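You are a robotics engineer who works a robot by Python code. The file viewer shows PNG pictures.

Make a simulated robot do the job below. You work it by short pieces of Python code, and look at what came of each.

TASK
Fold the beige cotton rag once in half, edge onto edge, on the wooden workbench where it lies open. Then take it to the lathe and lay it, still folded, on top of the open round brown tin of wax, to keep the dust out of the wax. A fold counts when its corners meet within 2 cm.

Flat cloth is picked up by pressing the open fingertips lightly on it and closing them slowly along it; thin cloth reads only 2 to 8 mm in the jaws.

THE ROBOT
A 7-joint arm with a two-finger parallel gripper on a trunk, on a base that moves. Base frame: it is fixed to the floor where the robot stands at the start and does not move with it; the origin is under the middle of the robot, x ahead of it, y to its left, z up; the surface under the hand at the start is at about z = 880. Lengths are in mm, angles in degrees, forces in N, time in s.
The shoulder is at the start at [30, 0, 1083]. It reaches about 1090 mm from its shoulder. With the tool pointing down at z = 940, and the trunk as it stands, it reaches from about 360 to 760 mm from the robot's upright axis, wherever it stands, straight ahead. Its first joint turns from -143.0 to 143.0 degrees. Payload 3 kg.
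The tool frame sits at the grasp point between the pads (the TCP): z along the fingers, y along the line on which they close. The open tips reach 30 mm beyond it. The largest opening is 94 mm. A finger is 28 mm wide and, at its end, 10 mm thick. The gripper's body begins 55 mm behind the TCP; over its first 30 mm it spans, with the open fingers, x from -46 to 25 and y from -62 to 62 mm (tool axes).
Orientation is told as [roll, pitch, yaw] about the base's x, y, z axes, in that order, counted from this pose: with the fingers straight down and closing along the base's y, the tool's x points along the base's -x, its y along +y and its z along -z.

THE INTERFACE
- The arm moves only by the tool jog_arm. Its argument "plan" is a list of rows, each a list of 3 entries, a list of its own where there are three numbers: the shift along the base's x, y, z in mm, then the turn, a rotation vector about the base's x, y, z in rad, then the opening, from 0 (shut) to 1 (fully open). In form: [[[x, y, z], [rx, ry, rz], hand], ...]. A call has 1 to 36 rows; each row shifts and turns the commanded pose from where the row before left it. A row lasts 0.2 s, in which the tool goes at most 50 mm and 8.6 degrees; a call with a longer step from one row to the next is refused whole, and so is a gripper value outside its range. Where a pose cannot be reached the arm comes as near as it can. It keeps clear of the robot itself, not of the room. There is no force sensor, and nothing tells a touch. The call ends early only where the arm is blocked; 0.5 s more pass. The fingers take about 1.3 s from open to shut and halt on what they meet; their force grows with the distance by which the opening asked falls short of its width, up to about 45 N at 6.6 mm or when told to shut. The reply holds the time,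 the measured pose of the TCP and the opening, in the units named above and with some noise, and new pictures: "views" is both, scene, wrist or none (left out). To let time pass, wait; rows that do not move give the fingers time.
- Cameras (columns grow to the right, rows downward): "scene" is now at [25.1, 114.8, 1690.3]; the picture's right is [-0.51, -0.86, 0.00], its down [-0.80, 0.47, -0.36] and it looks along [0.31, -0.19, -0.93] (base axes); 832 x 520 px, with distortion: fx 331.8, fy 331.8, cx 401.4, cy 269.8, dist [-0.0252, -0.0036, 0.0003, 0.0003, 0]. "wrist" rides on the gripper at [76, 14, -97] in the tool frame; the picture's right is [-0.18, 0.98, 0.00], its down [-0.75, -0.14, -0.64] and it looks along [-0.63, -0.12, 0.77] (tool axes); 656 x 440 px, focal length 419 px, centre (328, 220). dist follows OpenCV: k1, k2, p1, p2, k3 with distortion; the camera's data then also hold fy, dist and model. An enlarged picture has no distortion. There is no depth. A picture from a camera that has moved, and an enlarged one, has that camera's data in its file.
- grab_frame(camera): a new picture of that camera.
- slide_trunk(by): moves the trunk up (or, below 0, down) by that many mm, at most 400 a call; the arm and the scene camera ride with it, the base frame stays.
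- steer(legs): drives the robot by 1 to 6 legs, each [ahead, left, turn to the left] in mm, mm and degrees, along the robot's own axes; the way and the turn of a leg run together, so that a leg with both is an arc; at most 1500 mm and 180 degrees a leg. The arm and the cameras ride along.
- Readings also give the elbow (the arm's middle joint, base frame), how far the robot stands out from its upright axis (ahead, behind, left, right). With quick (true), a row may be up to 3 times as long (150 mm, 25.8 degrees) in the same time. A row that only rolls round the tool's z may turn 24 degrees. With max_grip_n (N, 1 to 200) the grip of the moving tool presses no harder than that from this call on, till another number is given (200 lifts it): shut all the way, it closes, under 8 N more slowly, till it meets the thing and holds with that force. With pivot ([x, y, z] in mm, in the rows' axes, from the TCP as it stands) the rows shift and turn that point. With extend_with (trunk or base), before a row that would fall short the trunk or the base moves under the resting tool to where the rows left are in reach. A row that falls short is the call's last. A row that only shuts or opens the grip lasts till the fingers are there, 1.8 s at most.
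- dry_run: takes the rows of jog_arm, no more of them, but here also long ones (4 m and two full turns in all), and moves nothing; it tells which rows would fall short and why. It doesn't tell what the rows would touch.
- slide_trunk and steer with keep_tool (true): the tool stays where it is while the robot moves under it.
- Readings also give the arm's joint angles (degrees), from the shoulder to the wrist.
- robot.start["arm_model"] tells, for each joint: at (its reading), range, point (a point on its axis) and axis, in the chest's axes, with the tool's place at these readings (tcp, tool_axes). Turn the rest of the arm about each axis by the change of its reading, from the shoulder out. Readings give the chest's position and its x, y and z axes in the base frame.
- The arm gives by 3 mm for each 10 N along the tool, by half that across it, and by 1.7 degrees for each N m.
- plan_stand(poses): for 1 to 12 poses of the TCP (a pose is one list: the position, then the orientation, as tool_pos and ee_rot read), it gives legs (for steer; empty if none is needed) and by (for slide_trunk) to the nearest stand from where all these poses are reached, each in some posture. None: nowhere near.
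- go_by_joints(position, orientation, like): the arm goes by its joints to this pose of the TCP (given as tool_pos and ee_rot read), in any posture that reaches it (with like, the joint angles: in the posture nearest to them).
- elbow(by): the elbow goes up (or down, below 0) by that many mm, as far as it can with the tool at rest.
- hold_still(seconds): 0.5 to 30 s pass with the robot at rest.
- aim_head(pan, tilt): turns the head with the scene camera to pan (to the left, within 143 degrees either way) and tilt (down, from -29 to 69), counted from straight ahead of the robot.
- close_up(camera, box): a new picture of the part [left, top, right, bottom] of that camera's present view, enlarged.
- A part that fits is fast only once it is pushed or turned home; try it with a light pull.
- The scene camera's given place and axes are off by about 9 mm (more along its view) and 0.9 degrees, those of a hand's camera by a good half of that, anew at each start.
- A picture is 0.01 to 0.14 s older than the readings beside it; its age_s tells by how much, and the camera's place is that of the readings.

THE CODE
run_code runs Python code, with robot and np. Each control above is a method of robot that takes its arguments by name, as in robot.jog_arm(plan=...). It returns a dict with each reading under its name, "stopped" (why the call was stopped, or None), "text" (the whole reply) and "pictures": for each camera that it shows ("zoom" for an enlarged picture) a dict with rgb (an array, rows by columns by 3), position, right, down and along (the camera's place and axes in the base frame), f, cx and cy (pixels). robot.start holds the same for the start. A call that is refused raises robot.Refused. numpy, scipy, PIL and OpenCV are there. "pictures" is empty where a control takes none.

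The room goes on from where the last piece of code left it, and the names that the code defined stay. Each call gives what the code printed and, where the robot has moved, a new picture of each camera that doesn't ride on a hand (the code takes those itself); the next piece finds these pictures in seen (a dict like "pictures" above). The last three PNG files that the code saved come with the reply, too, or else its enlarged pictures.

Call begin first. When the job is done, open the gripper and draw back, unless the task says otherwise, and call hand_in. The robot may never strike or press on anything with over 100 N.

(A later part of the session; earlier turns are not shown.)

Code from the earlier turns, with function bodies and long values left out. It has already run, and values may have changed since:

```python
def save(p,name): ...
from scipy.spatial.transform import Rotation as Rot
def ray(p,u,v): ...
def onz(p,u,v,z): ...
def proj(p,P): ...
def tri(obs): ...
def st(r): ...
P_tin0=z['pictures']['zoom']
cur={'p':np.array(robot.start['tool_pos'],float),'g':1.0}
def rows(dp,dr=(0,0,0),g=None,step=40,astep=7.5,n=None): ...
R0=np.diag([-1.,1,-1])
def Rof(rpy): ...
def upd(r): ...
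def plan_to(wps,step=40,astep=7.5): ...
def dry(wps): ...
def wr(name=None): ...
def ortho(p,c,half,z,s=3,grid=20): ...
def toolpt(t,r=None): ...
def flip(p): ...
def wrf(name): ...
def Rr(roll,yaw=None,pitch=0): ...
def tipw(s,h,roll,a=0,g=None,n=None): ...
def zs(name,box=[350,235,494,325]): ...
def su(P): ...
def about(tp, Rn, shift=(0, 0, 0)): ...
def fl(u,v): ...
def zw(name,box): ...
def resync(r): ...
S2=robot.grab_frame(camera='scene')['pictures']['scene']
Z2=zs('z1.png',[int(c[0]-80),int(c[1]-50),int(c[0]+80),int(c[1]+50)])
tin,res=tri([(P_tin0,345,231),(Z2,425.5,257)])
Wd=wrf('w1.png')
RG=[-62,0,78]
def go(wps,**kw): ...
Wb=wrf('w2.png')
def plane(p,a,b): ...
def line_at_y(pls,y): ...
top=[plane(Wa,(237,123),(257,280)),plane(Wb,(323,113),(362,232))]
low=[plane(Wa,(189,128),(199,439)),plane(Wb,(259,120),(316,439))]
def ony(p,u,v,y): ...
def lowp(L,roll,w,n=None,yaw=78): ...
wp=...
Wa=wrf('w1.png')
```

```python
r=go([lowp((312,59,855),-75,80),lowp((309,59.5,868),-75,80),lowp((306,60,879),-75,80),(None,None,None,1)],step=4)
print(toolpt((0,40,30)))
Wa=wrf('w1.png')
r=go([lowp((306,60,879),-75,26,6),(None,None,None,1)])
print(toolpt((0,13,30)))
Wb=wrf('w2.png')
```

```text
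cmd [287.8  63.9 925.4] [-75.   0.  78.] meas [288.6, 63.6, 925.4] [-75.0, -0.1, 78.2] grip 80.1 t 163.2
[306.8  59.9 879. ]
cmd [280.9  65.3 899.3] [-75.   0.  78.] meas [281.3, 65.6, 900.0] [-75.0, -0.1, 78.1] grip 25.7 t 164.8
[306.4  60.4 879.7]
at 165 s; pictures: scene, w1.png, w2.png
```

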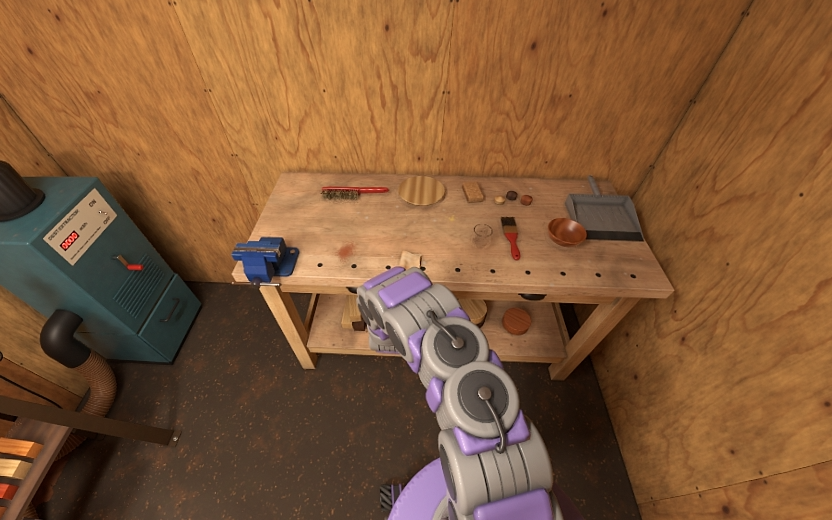

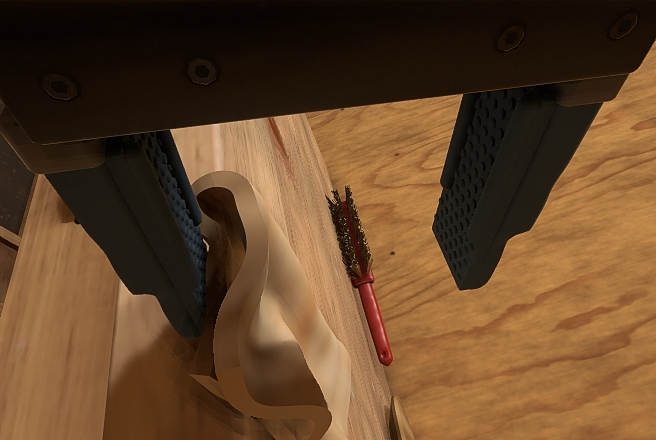

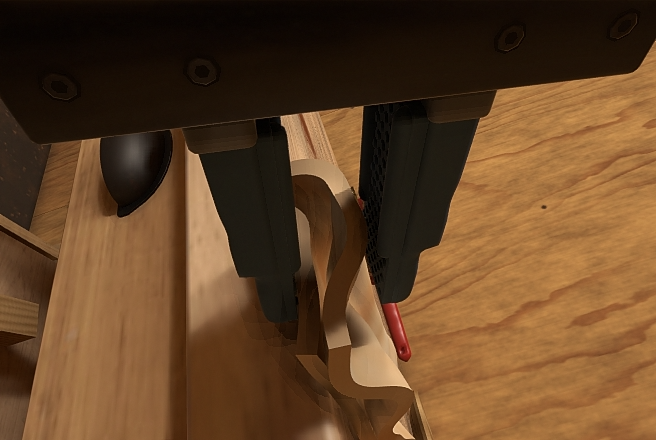

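```python
def intool(X,r=None):
    r=r or cur['r'];return (Rof(r['ee_rot'])@R0).T@(np.array(X)-np.array(r['tool_pos']))
print('C',intool(ony(Wb,*fl(308,355),29)),'D',intool(ony(Wb,*fl(339,346),30)))
print('lowmid',intool(ony(Wb,*fl(307,260),60)),'upmid',intool(ony(Wb,*fl(345,250),60)))
r=go([lowp((306,60,879),-75,9,4),(None,None,0,1),(None,None,0,2)])
Wb=wrf('w2.png')
```

```text
C [39.1 12.8 -4.7] D [37.   5.1 -1.5]
lowmid [4.5 8.2 8.4] upmid [ 4.2 -3.7  6.6]
cmd [278.8  65.8 891.1] [-75.   0.  78.] meas [279.9, 67.5, 890.6] [-74.9, 0.2, 77.9] grip 7.5 t 171.2
at 171 s; pictures: scene, w2.png
```

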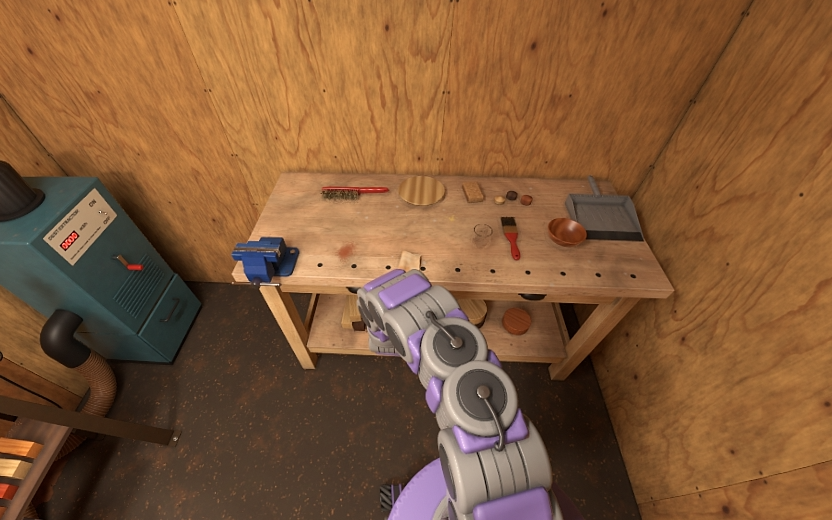

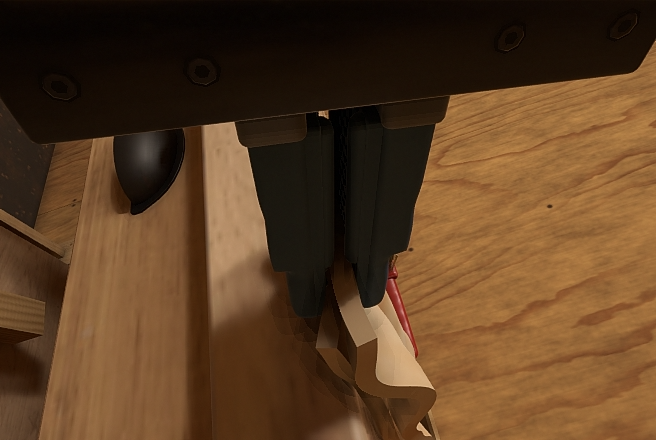

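```python
def tipp(T,roll,yaw=78,g=None,n=None):
    R=Rof([roll,0,yaw]);P=np.array(T,float)-R@R0@np.array([0,0,30.])
    return (P,R,g) if n is None else (P,R,g,n)
wp=[tipp((308,60,905),-70),tipp((322,57,950),-60),tipp((345,52,1000),-50),tipp((355,50,1050),-45)]
print(robot.dry_run(plan=plan_to(wp,step=8)[0])['text'])
r=go(wp[:2],step=7,astep=3)
Wa=wrf('w1.png')
r=go(wp[2:],step=8,astep=3);upd(robot.hold_still(seconds=1));st(cur['r'])
Wb=wrf('w2.png')
Zb=zs('z1.png',[350,215,478,295])
```

```text
every row is in reach
cmd [296.6  62.4 965. ] [-60.   0.  78.] meas [297.8, 62.4, 962.4] [-59.8, 0.2, 78.2] grip 7.5 t 173.9
cmd [ 334.3   54.4 1071.2] [-45.  -0.  78.] meas [333.7, 53.1, 1071.3] [-44.9, 0.1, 77.9] grip 7.5 t 178.7
{'stopped': None, 'time_s': 179.8, 'tool_pos': [333.4, 53.5, 1071.0], 'ee_rot': [-44.9, 0.0, 77.9], 'grip_width': 7.5, 'joint angles': [-7.9, 17.8, -1.5, 21.6, 81.6, -4.9, -153.3], 'elbow': [24.3, 73.6, 1410.4], 'robot x, y, heading': [-419.8, -1.3, 0.3], 'trunk travel left (down, up)': [-199.0, 191.0]}
at 180 s; pictures: scene, w1.png, w2.png, z1.png
```

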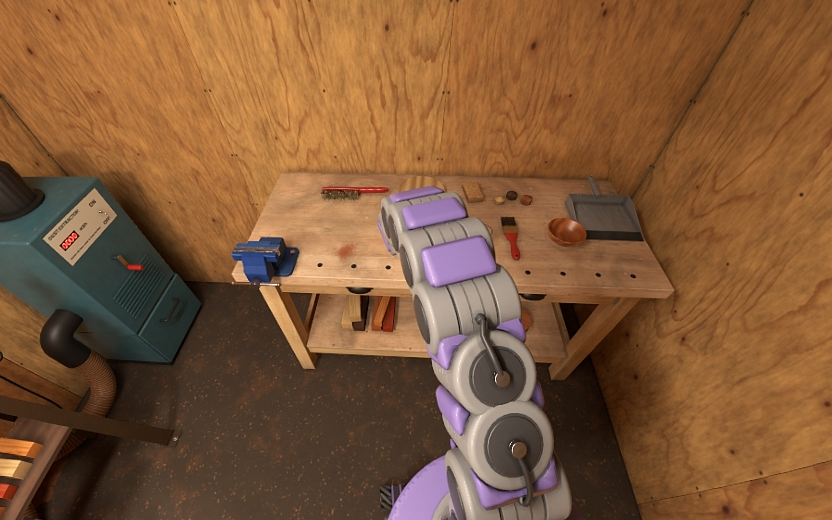

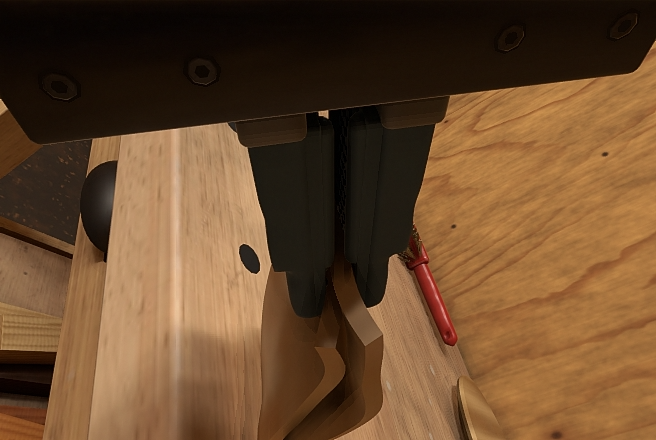

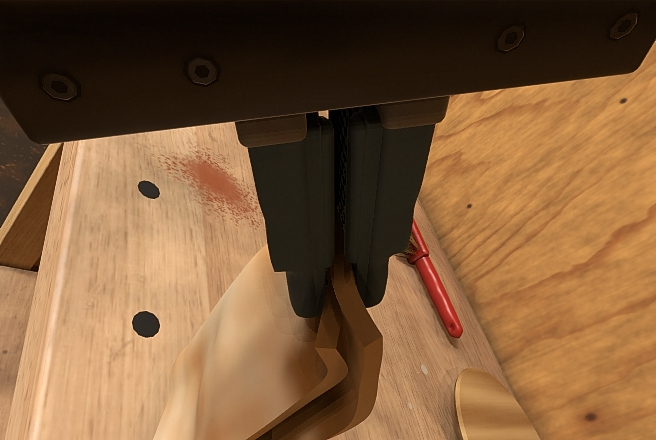

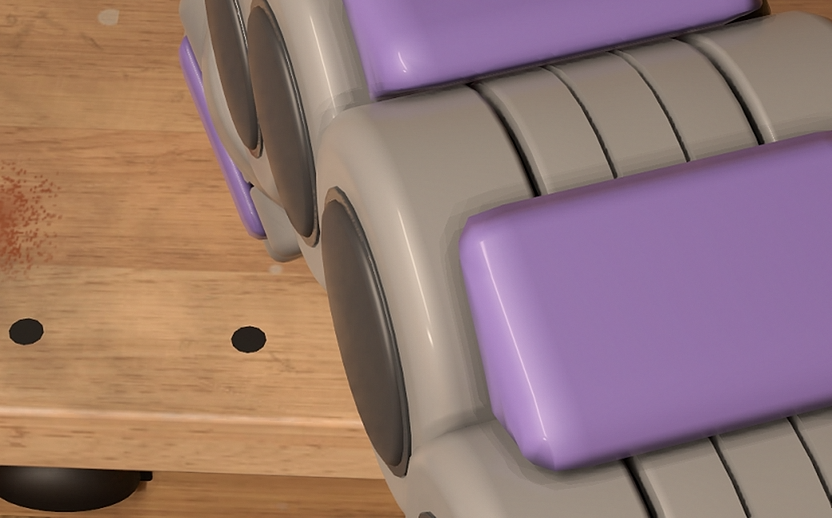

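```python
for yw,T in [(128,(300,120,1060)),(138,(280,120,1060)),(118,(320,120,1060))]:
    print(yw,robot.dry_run(plan=plan_to([tipp(T,-45,yw)],step=10,astep=3)[0])['text'])
```

```text
128 every row is in reach
138 every row is in reach
118 every row is in reach
at 182 s; pictures: scene
```

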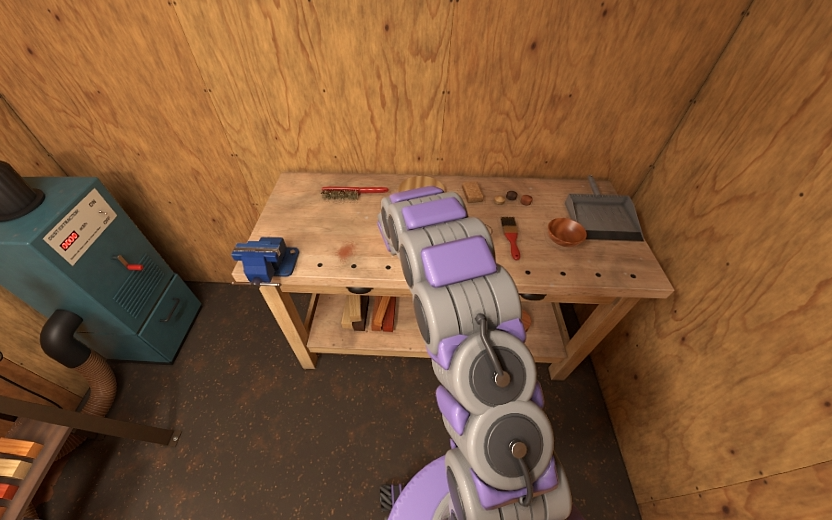

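```python
r=go([tipp((340,100,1060),-45,138)],step=10,astep=3);upd(robot.hold_still(seconds=1));st(cur['r'])
def zat(name,X,hw=64):
    S=robot.grab_frame(camera='scene')['pictures']['scene'];c=proj(S,X)[0];hh=int(hw*0.625)
    return zs(name,[int(c[0]-hw),int(c[1]-hh),int(c[0]+hw),int(c[1]+hh)])
Zb=zat('z1.png',toolpt((0,0,30))-[0,0,50])
Wb=wrf('w2.png')
```

```text
cmd [ 325.8   84.2 1081.2] [-45.   0. 138.] meas [325.6, 86.4, 1079.2] [-45.2, -0.2, 138.1] grip 7.5 t 187.2
{'stopped': None, 'time_s': 188.3, 'tool_pos': [325.3, 86.7, 1079.6], 'ee_rot': [-45.2, -0.2, 138.0], 'grip_width': 7.5, 'joint angles': [47.7, 19.8, -32.0, 11.4, 83.5, 14.5, -173.6], 'elbow': [13.9, -47.5, 1363.8], 'robot x, y, heading': [-419.8, -1.3, 0.3], 'trunk travel left (down, up)': [-199.0, 191.0]}
at 189 s; pictures: scene, z1.png, w2.png
```

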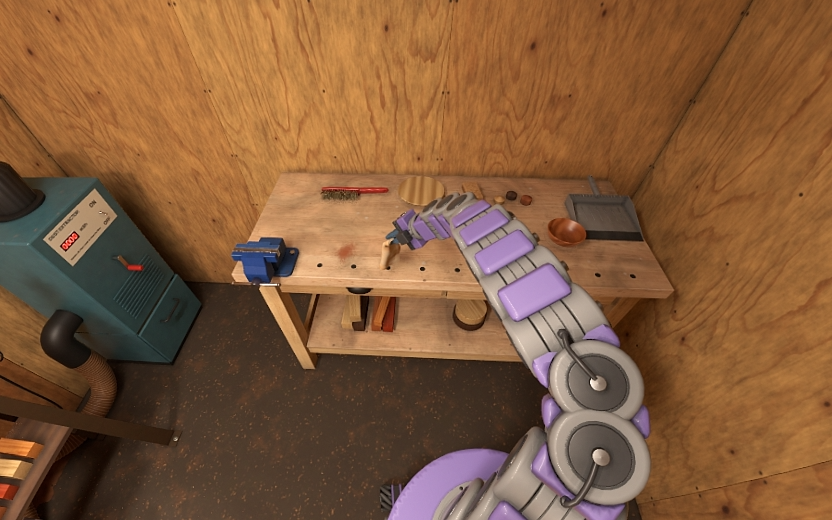

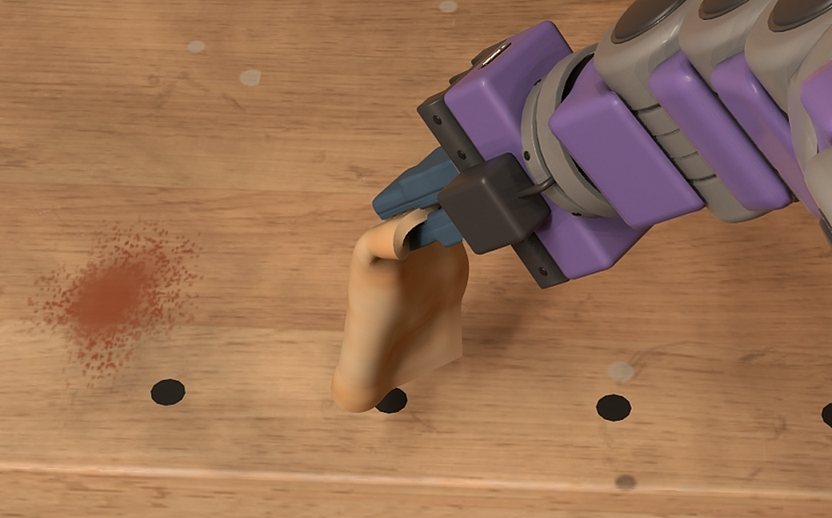

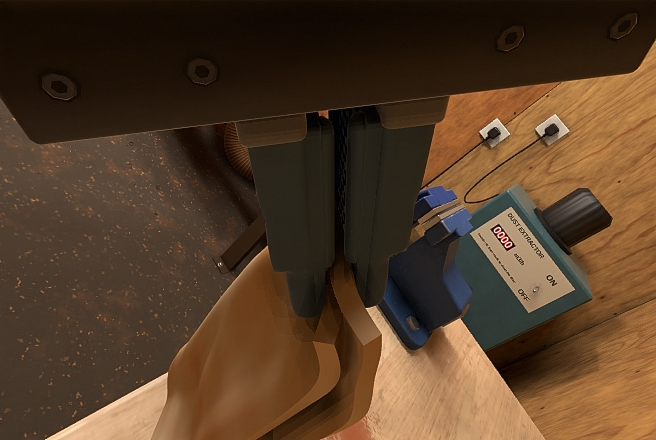

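```python
for nm,uv in [('legL',(270,384)),('legR',(483,408)),('case',(215,392)),('stuff',(245,384))]:print(nm,onz(S2,*uv,0))
r=robot.slide_trunk(by=110);st(r)
r=robot.steer(legs=[[-300,0,0],[0,0,45]]);st(r)
def drive_to(x,y,h):
    rr=robot.hold_still(seconds=0.5);x0,y0,h0=rr['robot x, y, heading']
    c,s=np.cos(np.radians(h0)),np.sin(np.radians(h0));dx,dy=x-x0,y-y0
    legs=[[c*dx+s*dy,-s*dx+c*dy,0]]
    if abs(h-h0)>1.5:legs.append([0,0,h-h0])
    return robot.steer(legs=legs)
r=drive_to(-990,720,45);st(r)
r=robot.aim_head(pan=10,tilt=45)
```

```text
legL [-1118.6  1353.8     0. ]
legR [ 115.8 1210.6    0. ]
case [-1425.7  1296.1     0. ]
stuff [-1268.4  1351.6     0. ]
{'stopped': None, 'time_s': 190.8, 'tool_pos': [324.5, 85.8, 1190.5], 'ee_rot': [-45.2, -0.3, 138.0], 'grip_width': 7.5, 'joint angles': [48.1, 19.8, -32.3, 11.2, 83.5, 14.5, -173.1], 'elbow': [11.4, -51.0, 1474.1], 'robot x, y, heading': [-419.9, -1.3, 0.3], 'trunk travel left (down, up)': [-309.0, 81.0]}
{'stopped': None, 'time_s': 195.2, 'tool_pos': [-264.5, 592.1, 1190.7], 'ee_rot': [-44.8, -0.1, -175.9], 'grip_width': 7.6, 'joint angles': [47.6, 19.7, -32.0, 11.3, 82.8, 14.5, -172.8], 'elbow': [-382.5, 279.9, 1472.4], 'robot x, y, heading': [-723.6, -4.3, 46.8], 'trunk travel left (down, up)': [-310.0, 80.0]}
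{'stopped': None, 'time_s': 201.0, 'tool_pos': [-473.2, 1283.7, 1190.7], 'ee_rot': [-44.9, -0.2, -179.1], 'grip_width': 7.6, 'joint angles': [47.6, 19.7, -32.0, 11.3, 82.8, 14.5, -172.8], 'elbow': [-610.7, 975.6, 1474.2], 'robot x, y, heading': [-959.8, 714.9, 43.4], 'trunk travel left (down, up)': [-310.0, 80.0]}
at 202 s; pictures: scene
```

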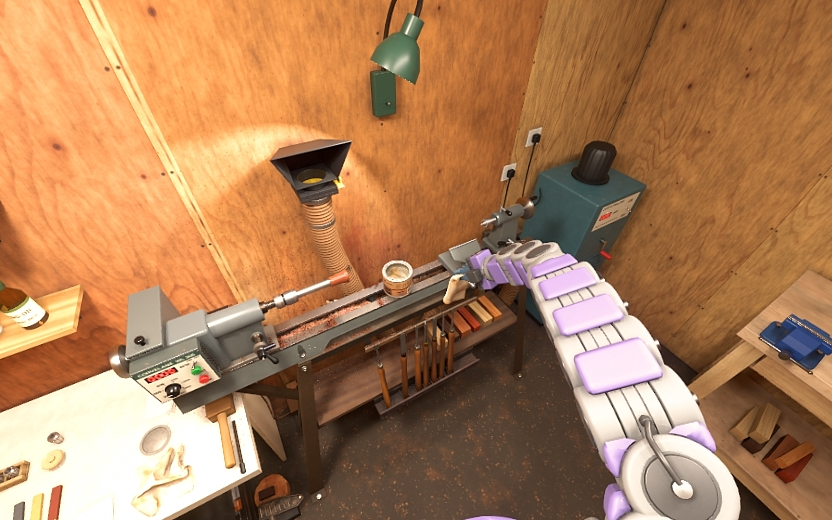

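```python
resync(robot.hold_still(seconds=0.5))
Z3=zat('z1.png',tin,80)
Z3b=zat('z2.png',tin,30)
W=wrf('w1.png')
```

```text
at 204 s; pictures: scene, z1.png, z2.png, w1.png
```

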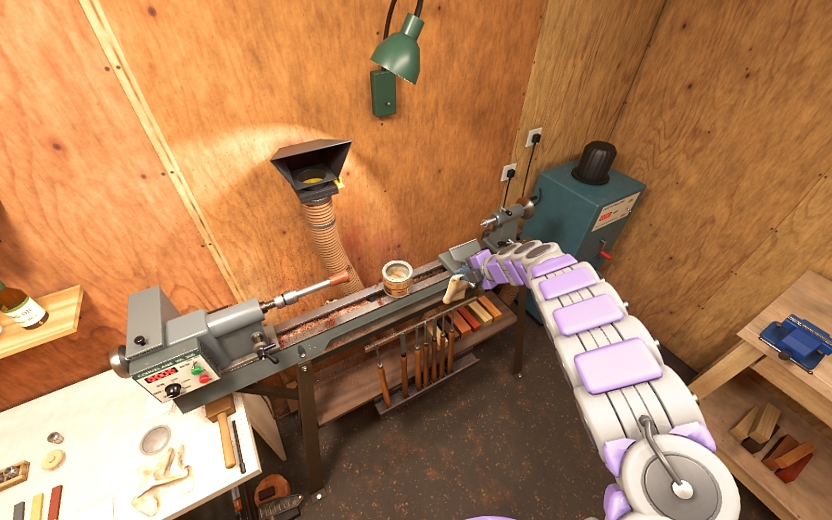

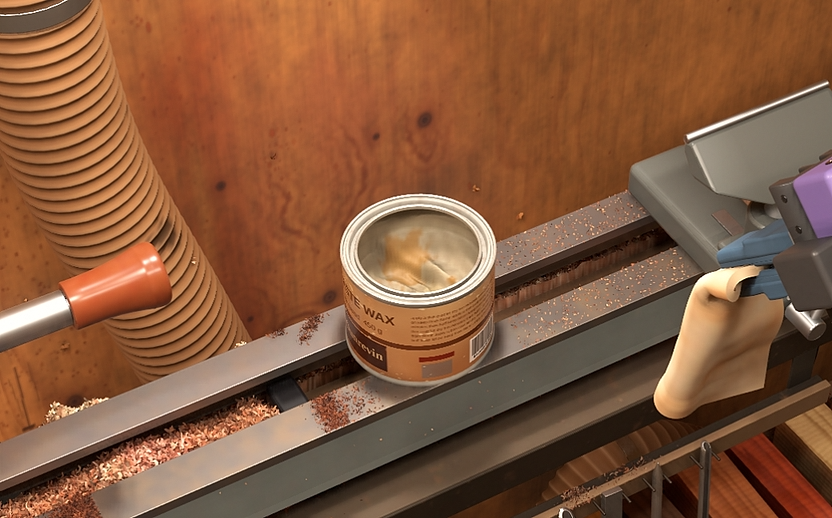

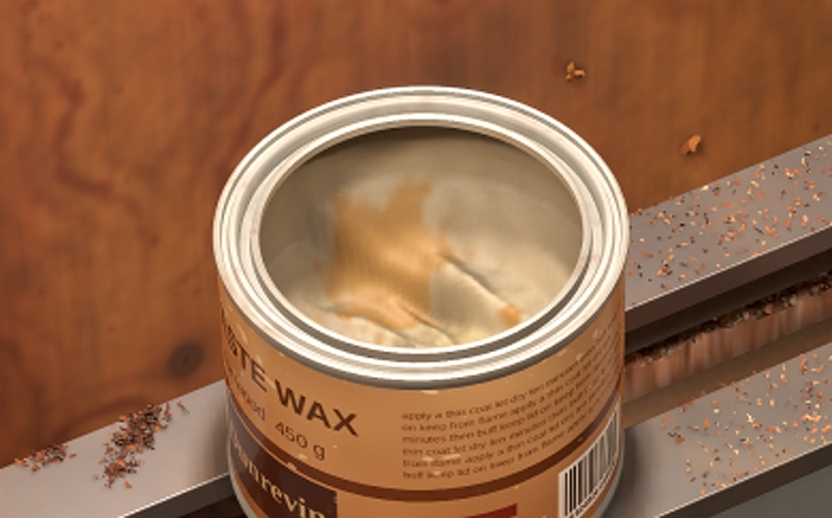

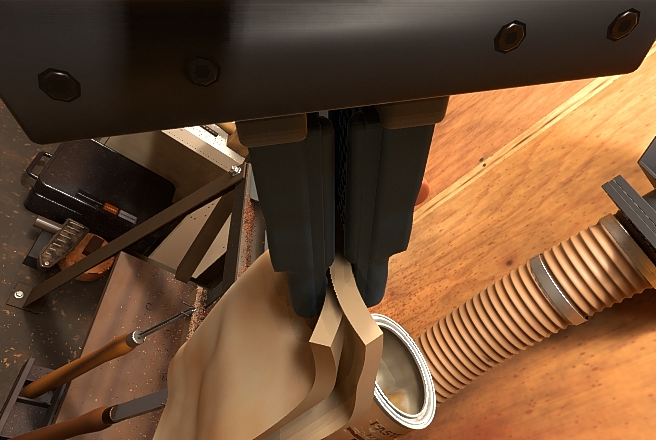

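```python
print(tri([(P_tin0,345,231),(Z2,425.5,257),(Z3b,421,234)]))
print('hose',tri([(Z2,323,22),(Z3,35,10)]))
print(robot.plan_stand(poses=[[-542,1590,1100,-45,0,178],[-542,1465,1035,-45,0,178]])['text'])
r=go([tipp((-510,1210,1170),-45,176)],step=12,astep=3);st(r)
r=drive_to(-975,960,43.4);st(r)
resync(robot.hold_still(seconds=1))
r=robot.aim_head(pan=5,tilt=52)
Z4=zat('z1.png',tin,80)
W=wrf('w1.png')
```

```text
(array([-541.6, 1544. , 1010.9]), array([3.6, 1.1, 4.5]))
hose (array([-667.7, 1833.6, 1104.1]), array([1.7, 1.7]))
legs: [[150.0, 0.0, 0.0]]
by: 0.0
DRY: would fall short: row 2, 3, 4, 5, 6, 7, 8, 9 (row 2: joint 3, 7 at its end (1 is at the shoulder); short by 5.0 mm and 0.0 degrees; another posture of the arm reaches the last pose; with extend_with the robot looks for a place from which the rows are in reach)
Traceback (most recent call last):
  File "code52", line 5, in <module>
    r=go([tipp((-510,1210,1170),-45,176)],step=12,astep=3);st(r)
  File "code41", line 5, in go
    r=_go(wps,**kw)
  File "code5", line 27, in go
    print('DRY:',t);raise RuntimeError('unreachable')
                    ^^^^^^^^^^^^^^^^^^^^^^^^^^^^^^^^^
RuntimeError: unreachable
at 204 s; pictures: scene
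```

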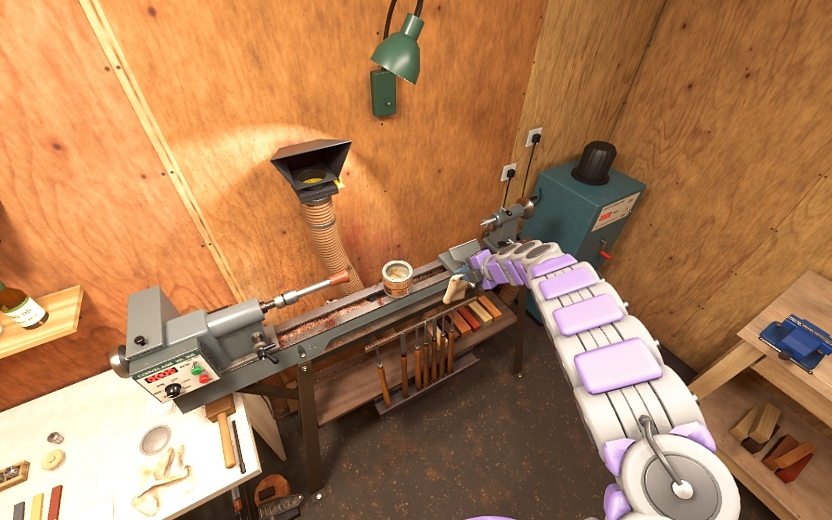

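```python
am=robot.start['arm_model']
q0=np.array(am['at']);AX=np.array(am['axis']);PT=np.array(am['point']);LIM=np.array(am['range'])
def fk(q):
    R=np.eye(3);t=np.zeros(3)
    for i in range(7):
        Ri=Rot.from_rotvec(AX[i]*np.radians(q[i]-q0[i])).as_matrix();ti=PT[i]-Ri@PT[i]
        t=R@ti+t;R=R@Ri
    return R@np.array(am['tcp'])+t,R@np.array(am['tool_axes']).T
def fkw(q,rr):
    p,R=fk(q);A=np.array(rr['chest axes']).T
    return A@p+np.array(rr['chest position']),A@R
rr=robot.hold_still(seconds=0.5);q=np.array(rr['joint angles'])
p,R=fkw(q,rr);print(p,Rot.from_matrix(R@R0).as_euler('xyz',degrees=True),rr['tool_pos'],rr['ee_rot'])
q2=q.copy();q2[4]-=180;q2[5]*=-1;q2[6]+=180
for s in np.linspace(0,1,9):
    p,R=fkw(q+(q2-q)*s,rr);print(p,Rot.from_matrix(R@R0).as_euler('xyz',degrees=True))
```

```text
[-498.6 1206.8 1153.1] [ -45.     0.  -178.9] [-475.3, 1286.4, 1191.0] [-44.8, -0.2, -179.0]
[-498.6 1206.8 1153.1] [ -45.     0.  -178.9]
[-443.6 1157.2 1120.1] [-36.2   8.1 168.2]
[-383.9 1119.8 1123. ] [-38.   18.5 157.1]
[-334.7 1104.  1152.5] [-47.8  25.6 148.8]
[-307.8 1110.2 1192.9] [-59.5  27.3 146.3]
[-307.4 1130.9 1228.1] [-66.6  24.9 151.6]
[-330.1 1153.1 1246.2] [-66.3  19.4 162.9]
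[-366.  1163.6 1243.7] [-58.7  10.8 174.7]
[-402.6 1152.8 1225.9] [ -45.     0.  -178.9]
at 205 s; pictures: scene
```

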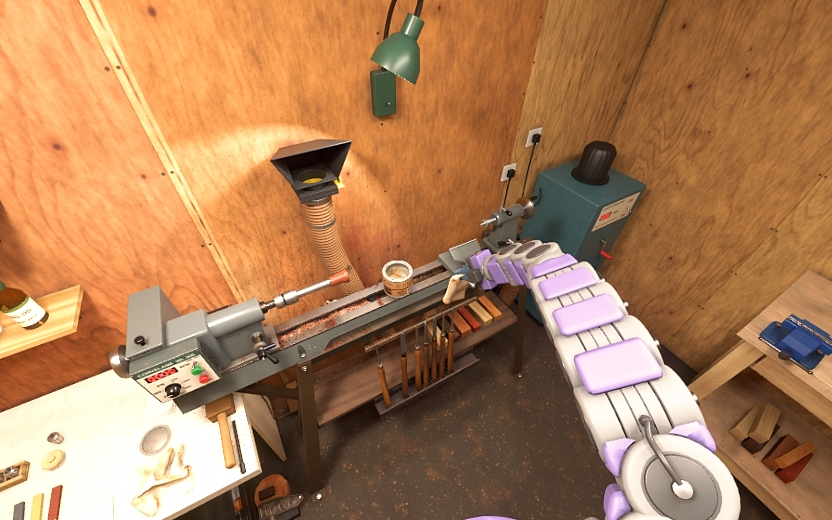

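```python
try:
    r=robot.go_by_joints(position=[-490,1230,1190],orientation=[-45,0,178],like=[45,19,-28,14,-97,-14,7])
    print(r['text'])
except robot.Refused as e:print(e)
resync(robot.hold_still(seconds=1.5))
Zb=zat('z1.png',toolpt((0,0,30))-[0,0,50])
W=wrf('w1.png')
```

```text
it found no way there; nothing moved
at 206 s; pictures: scene, z1.png, w1.png
```

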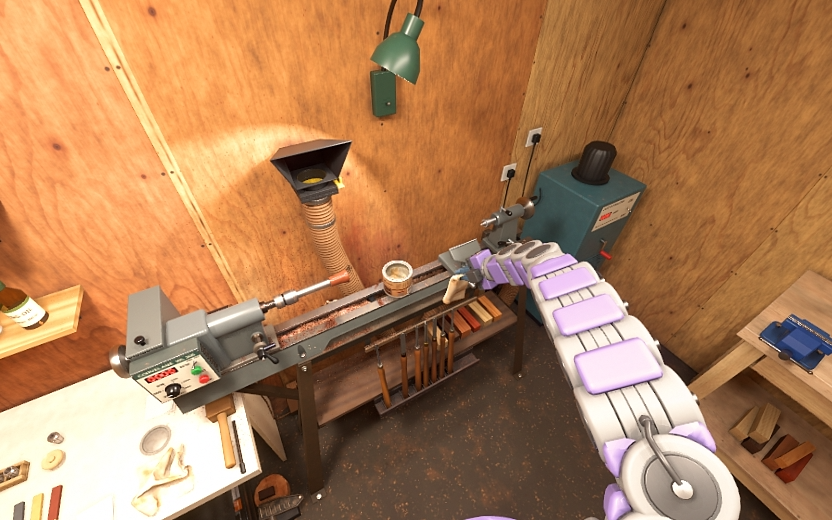

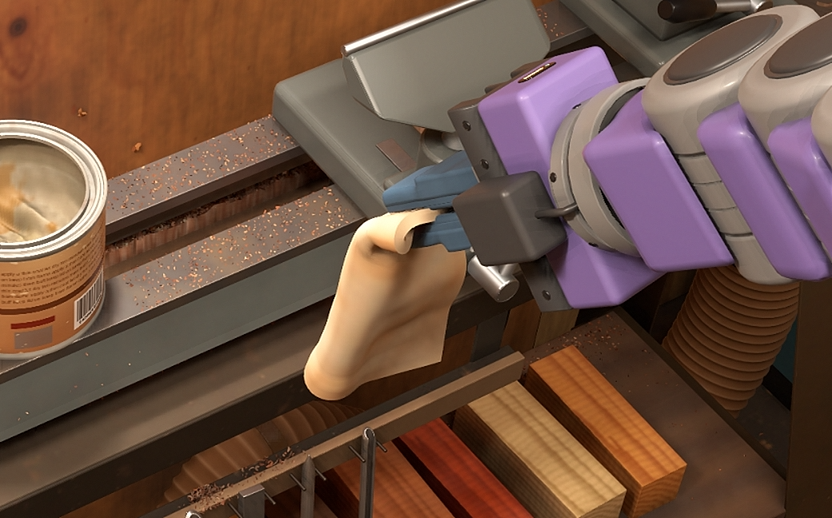

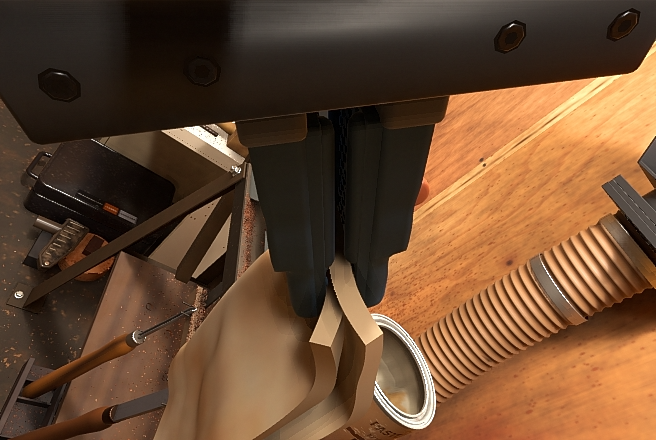

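```python
T=toolpt((0,0,30));print(T)
r=go([tipp((-450,1250,1170),-45,135)],step=12,astep=3);st(r)
q=np.array(r['joint angles'])
```

```text
[-475.7 1307.5 1169.7]
cmd [-465.  1235.  1191.2] [-45.   0. 135.] meas [-465.7, 1233.5, 1191.2] [-45.2, 0.0, 135.2] grip 7.5 t 210.5
{'stopped': None, 'time_s': 210.5, 'tool_pos': [-465.7, 1233.5, 1191.2], 'ee_rot': [-45.2, 0.0, 135.2], 'grip_width': 7.5, 'joint angles': [28.3, 13.3, -36.0, 21.0, 129.0, 6.1, -166.7], 'elbow': [-743.3, 1039.8, 1503.4], 'robot x, y, heading': [-960.3, 715.4, 43.4], 'trunk travel left (down, up)': [-310.0, 80.0]}
at 211 s; pictures: scene
```

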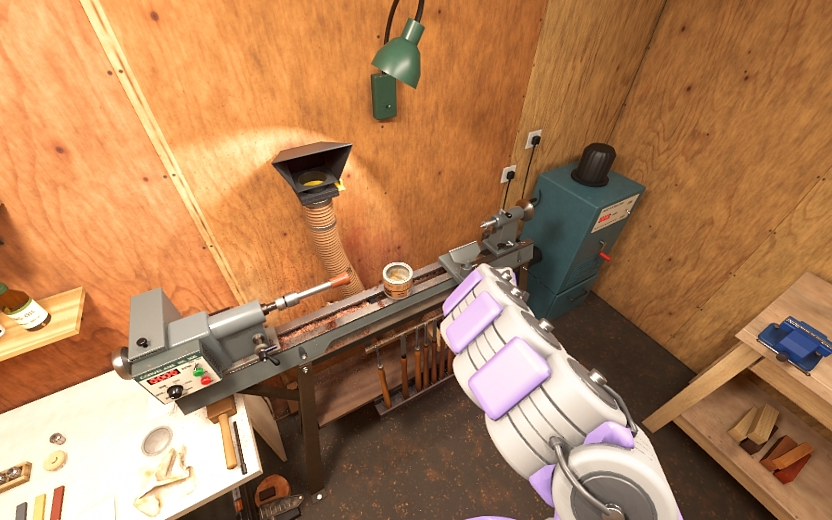

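```python
for like in ([28,13,-30,21,-51,-6,13],[5,15,0,22,-20,-4,-70],[10,15,-10,22,0,-3,-70]):
    try:
        r=robot.go_by_joints(position=[-465,1235,1191],orientation=[-45,0,135],like=like)
        print(r['text']);break
    except robot.Refused as e:print(e)
resync(robot.hold_still(seconds=1))
W=wrf('w1.png')
```

```text
it found no way there; nothing moved
it found no way there; nothing moved
it found no way there; nothing moved
at 212 s; pictures: scene, w1.png
```

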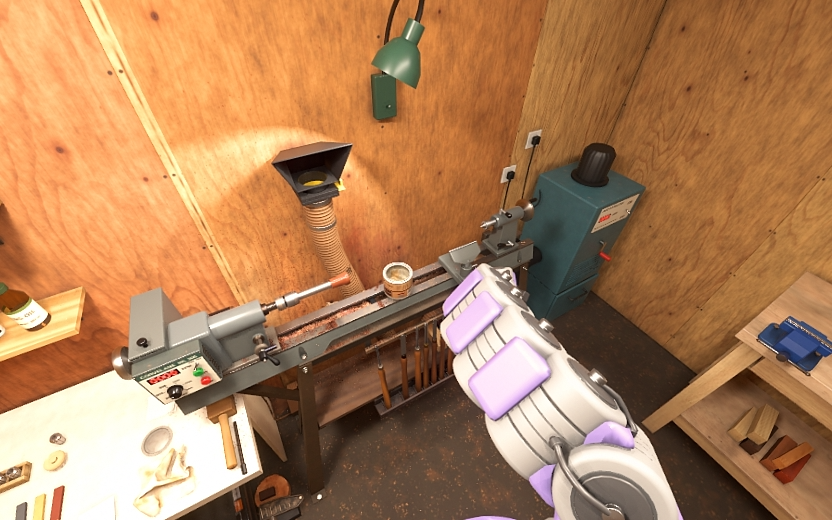

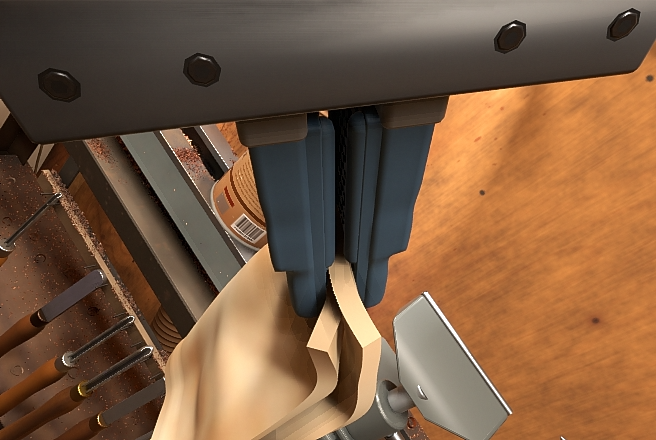

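```python
r=robot.elbow(by=60);st(r);resync(robot.hold_still(seconds=0.5))
T0=(-440,1260,1170)
r=go([tipp(T0,-50,115)],step=12,astep=3);st(r)
r=go([tipp(T0,-70,122)],step=12,astep=3);st(r)
```

```text
{'stopped': None, 'time_s': 212.8, 'tool_pos': [-465.8, 1233.5, 1191.3], 'ee_rot': [-45.2, 0.0, 135.2], 'grip_width': 7.5, 'joint angles': [28.3, 13.3, -36.0, 21.0, 129.0, 6.1, -166.7], 'elbow': [-743.3, 1039.8, 1503.4], 'robot x, y, heading': [-960.3, 715.4, 43.4], 'trunk travel left (down, up)': [-319.0, 71.0]}
cmd [-460.8 1250.3 1189.3] [-50.   0. 115.] meas [-460.9, 1251.0, 1187.9] [-50.0, 0.2, 114.7] grip 7.1 t 215.2
{'stopped': None, 'time_s': 215.2, 'tool_pos': [-460.9, 1251.0, 1187.9], 'ee_rot': [-50.0, 0.2, 114.7], 'grip_width': 7.1, 'joint angles': [16.5, 16.2, -30.3, 20.3, 125.8, -3.4, -154.3], 'elbow': [-760.0, 1074.8, 1497.2], 'robot x, y, heading': [-960.3, 715.4, 43.4], 'trunk travel left (down, up)': [-319.0, 71.0]}
cmd [-463.9 1245.1 1180.3] [-70.   0. 122.] meas [-464.6, 1244.3, 1179.6] [-69.9, 0.2, 121.8] grip 7.1 t 217.4
{'stopped': None, 'time_s': 217.4, 'tool_pos': [-464.6, 1244.3, 1179.6], 'ee_rot': [-69.9, 0.2, 121.8], 'grip_width': 7.1, 'joint angles': [14.2, 17.3, -35.6, 24.4, 56.6, -11.9, -75.1], 'elbow': [-792.5, 1073.2, 1431.8], 'robot x, y, heading': [-958.6, 716.5, 43.7], 'trunk travel left (down, up)': [-319.0, 71.0]}
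at 217 s; pictures: scene
```

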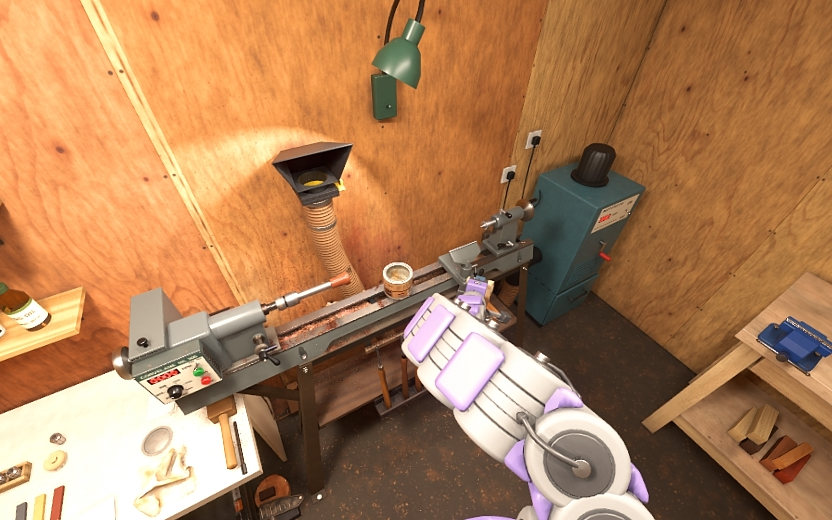

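```python
r=go([tipp((-480,1260,1170),-70,150)],step=12,astep=3);st(r)
r=go([tipp((-510,1250,1170),-62,176)],step=12,astep=3);st(r)
r=go([tipp((-510,1250,1170),-48,176)],step=12,astep=3);st(r)
upd(robot.hold_still(seconds=1))
Zb=zat('z1.png',toolpt((0,0,30))-[0,0,50])
W=wrf('w1.png')
```

```text
cmd [-494.1 1235.6 1180.3] [-70.   0. 150.] meas [-495.3, 1235.3, 1179.4] [-70.0, 0.2, 149.8] grip 7.1 t 222.2
{'stopped': None, 'time_s': 222.2, 'tool_pos': [-495.3, 1235.3, 1179.4], 'ee_rot': [-70.0, 0.2, 149.8], 'grip_width': 7.1, 'joint angles': [15.9, 17.0, -29.8, 29.0, 6.2, -21.9, -55.0], 'elbow': [-732.2, 1040.0, 1453.6], 'robot x, y, heading': [-958.7, 716.4, 43.7], 'trunk travel left (down, up)': [-319.0, 71.0]}
cmd [-511.8 1223.6 1184.1] [-62.   0. 176.] meas [-511.9, 1225.1, 1184.8] [-61.8, 0.1, 175.7] grip 7.1 t 225.5
{'stopped': None, 'time_s': 225.5, 'tool_pos': [-511.9, 1225.1, 1184.8], 'ee_rot': [-61.8, 0.1, 175.7], 'grip_width': 7.1, 'joint angles': [32.7, 16.2, -29.2, 25.0, -37.5, -22.5, -49.7], 'elbow': [-657.3, 987.8, 1484.1], 'robot x, y, heading': [-958.7, 716.4, 43.7], 'trunk travel left (down, up)': [-327.0, 63.0]}
cmd [-511.6 1227.8 1190.1] [-48.  -0. 176.] meas [-512.3, 1228.7, 1189.5] [-48.1, -0.1, 176.0] grip 7.1 t 227.0
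{'stopped': None, 'time_s': 227.0, 'tool_pos': [-512.3, 1228.7, 1189.5], 'ee_rot': [-48.1, -0.1, 176.0], 'grip_width': 7.1, 'joint angles': [32.2, 14.8, -29.0, 22.7, -56.8, -17.6, -30.5], 'elbow': [-671.1, 999.6, 1518.4], 'robot x, y, heading': [-958.7, 716.4, 43.7], 'trunk travel left (down, up)': [-327.0, 63.0]}
at 229 s; pictures: scene, z1.png, w1.png
```

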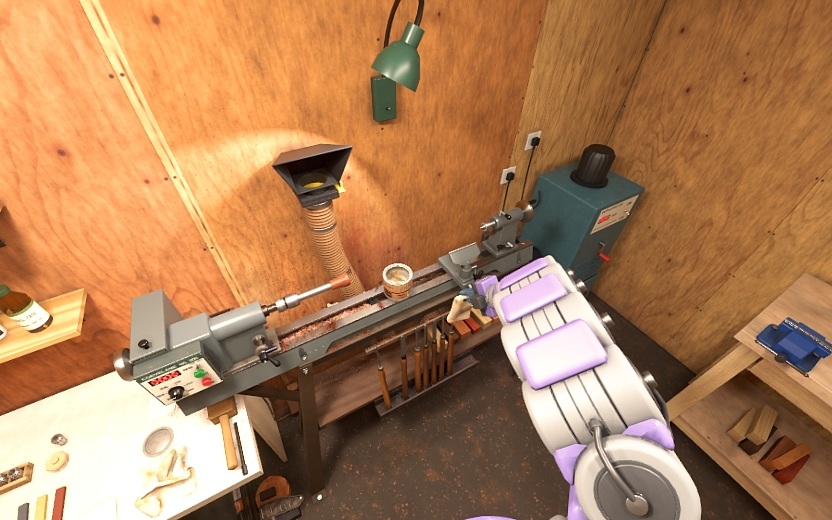

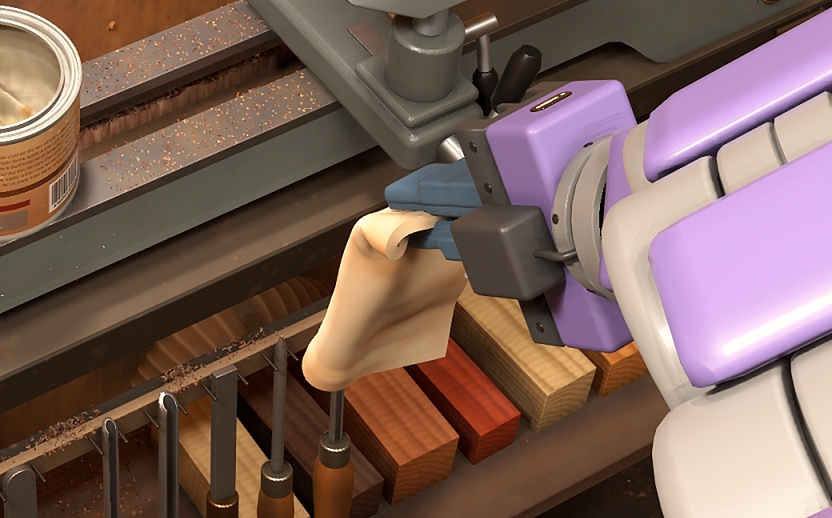

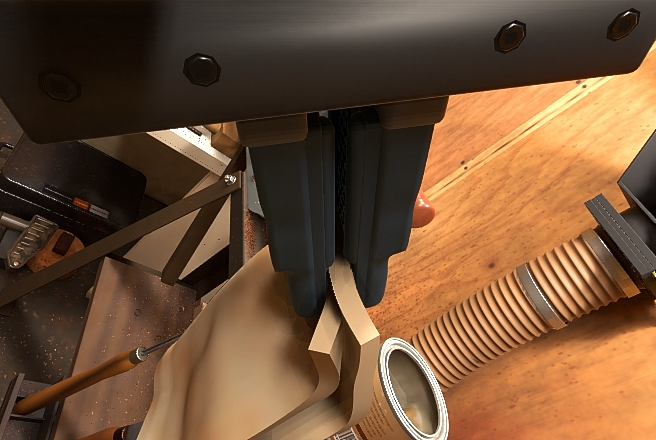

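```python
r=drive_to(-994,945,43.7);st(r)
r=robot.aim_head(pan=5,tilt=52)
resync(robot.hold_still(seconds=1))
Z4=zat('z1.png',tin+[0,0,50],80)
W=wrf('w1.png');Wt=[W]
print(toolpt((0,0,30)))
```

```text
{'stopped': None, 'time_s': 232.6, 'tool_pos': [-547.5, 1452.6, 1190.2], 'ee_rot': [-48.0, -0.1, 175.9], 'grip_width': 7.1, 'joint angles': [32.1, 14.8, -29.0, 22.7, -56.7, -17.6, -30.6], 'elbow': [-708.0, 1227.0, 1515.5], 'robot x, y, heading': [-993.8, 938.5, 43.2], 'trunk travel left (down, up)': [-326.0, 64.0]}
[-545.6 1474.8 1170. ]
at 235 s; pictures: scene, z1.png, w1.png
```

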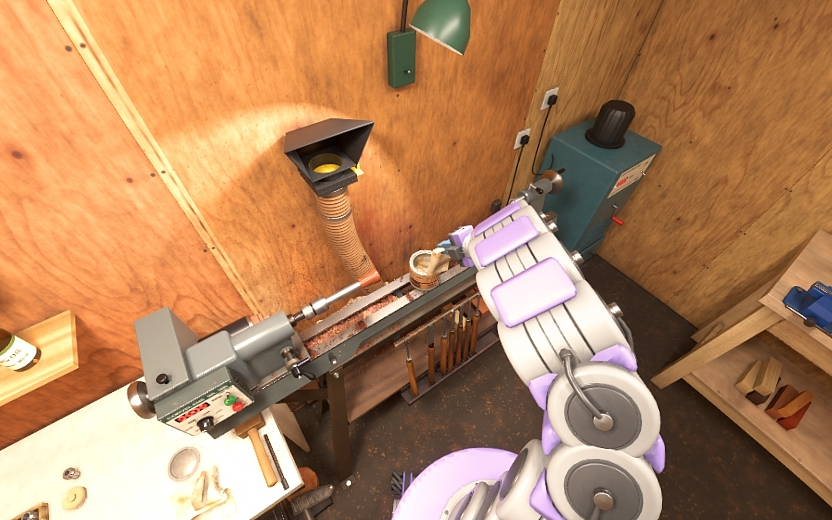

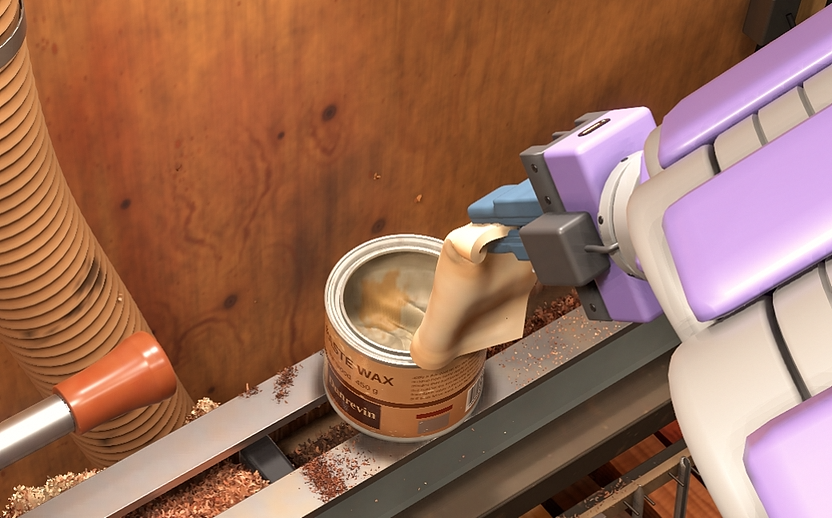

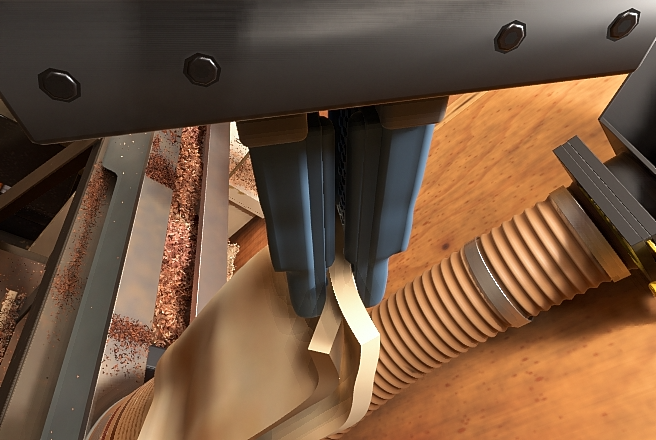

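```python
r=go([tipp((-530,1400,1170),-48,176),tipp((-520,1390,1110),-45,176)],step=12,astep=3);upd(robot.hold_still(seconds=1))
Wt1=wrf('w1.png')
r=go([tipp((-520,1410,1065),-42,176)],step=10,astep=3);upd(robot.hold_still(seconds=1))
Wt2=wrf('w2.png')
Z5=zat('z1.png',tin+[0,-50,0],64)
```

```text
cmd [-521.5 1368.8 1131.2] [-45.   0. 176.] meas [-522.6, 1369.6, 1131.0] [-45.2, 0.1, 175.9] grip 7.1 t 238.6
cmd [-521.4 1390.  1087.3] [-42.  -0. 176.] meas [-521.3, 1391.0, 1085.6] [-42.2, -0.1, 176.0] grip 7.1 t 241.7
at 243 s; pictures: scene, w1.png, w2.png, z1.png
```

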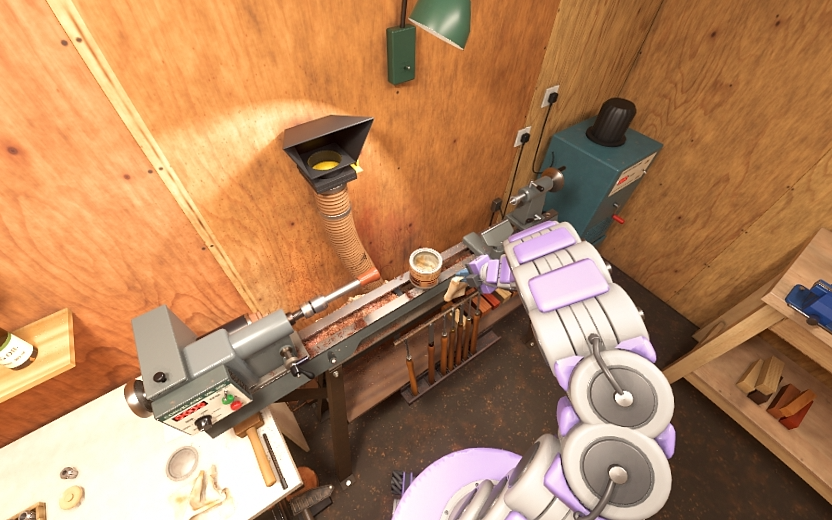

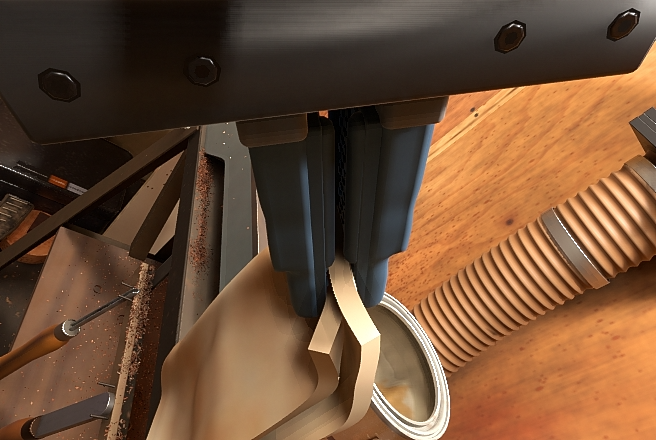

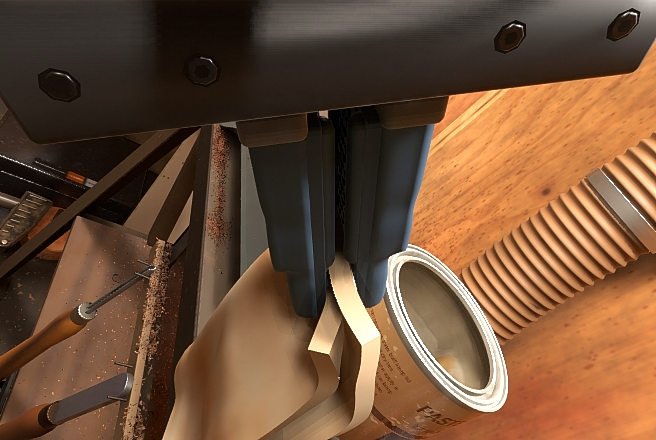

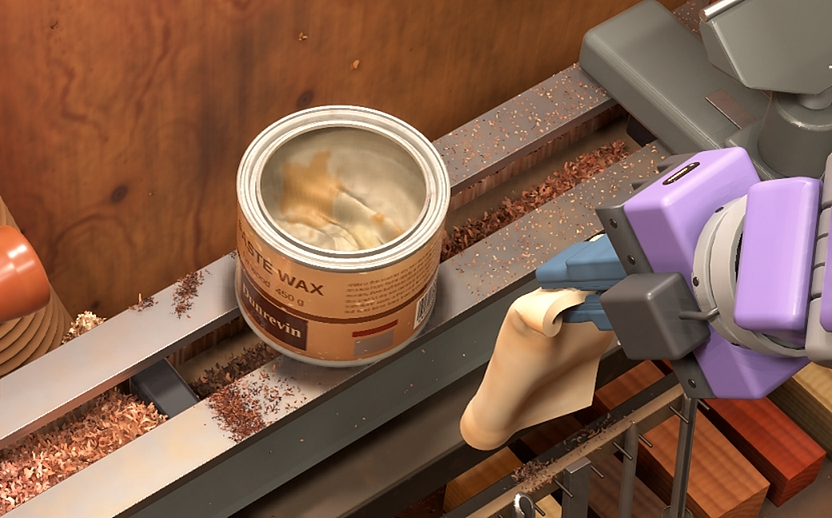

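```python
from scipy.optimize import least_squares
o2=[(410,245),(435,256),(460,278),(482,308),(499,342),(508,378),(504,404),(488,412),(465,403),(440,385),(415,352),(396,315)]
o1=[(386,293),(405,307),(425,333),(441,365),(450,400),(447,428),(430,439)]
o5=[(238,180),(250,143),(290,114),(345,105),(400,121),(437,153),(449,195),(435,238),(395,265),(345,270),(290,254),(252,222)]
def resid(x,sets):
    out=[]
    for p,pts in sets:
        th=np.linspace(0,2*np.pi,720);C=np.stack([x[0]+x[3]*np.cos(th),x[1]+x[3]*np.sin(th),np.full(720,x[2])],1)
        uv=proj(p,C);dist=np.linalg.norm(np.array(p['position'])-x[:3])
        for q_ in pts: out.append(np.min(np.linalg.norm(uv-np.array(q_),axis=1))*dist/p['f'])
    return np.array(out)
sw=[(Wt2,[fl(*a) for a in o2]),(Wt1,[fl(*a) for a in o1])]
f=least_squares(resid,[-542,1544,1010,54],args=(sw,),diff_step=1e-4);print('wrist',f.x,np.abs(f.fun).max())
f2=least_squares(lambda x:resid(np.r_[x,54.],sw),[-542,1544,1010],diff_step=1e-4);print('wrist r54',f2.x,np.abs(f2.fun).max())
f3=least_squares(lambda x:resid(np.r_[x[:2],f2.x[2],x[2]],[(Z5,o5)]),[-542,1544,54],diff_step=1e-4);print('scene',f3.x,np.abs(f3.fun).max())
print('tip proj in scene',proj(Z5,toolpt((-14,-4,30))),proj(Z5,toolpt((-14,-14,30))),proj(Z5,toolpt((14,-14,30))))
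```

```text
wrist [-532.  1533.5 1044.3   52.5] 1.666809741358795
wrist r54 [-450.7 1310.7 1149.5] 3.285900574363817
scene [-1068.3  1150.2  -550.1] 27.039436673041372
tip proj in scene [[559.3 274.2]] [[550.  255.2]] [[593.8 225.8]]
at 243 s; pictures: none, as the robot has not moved
```

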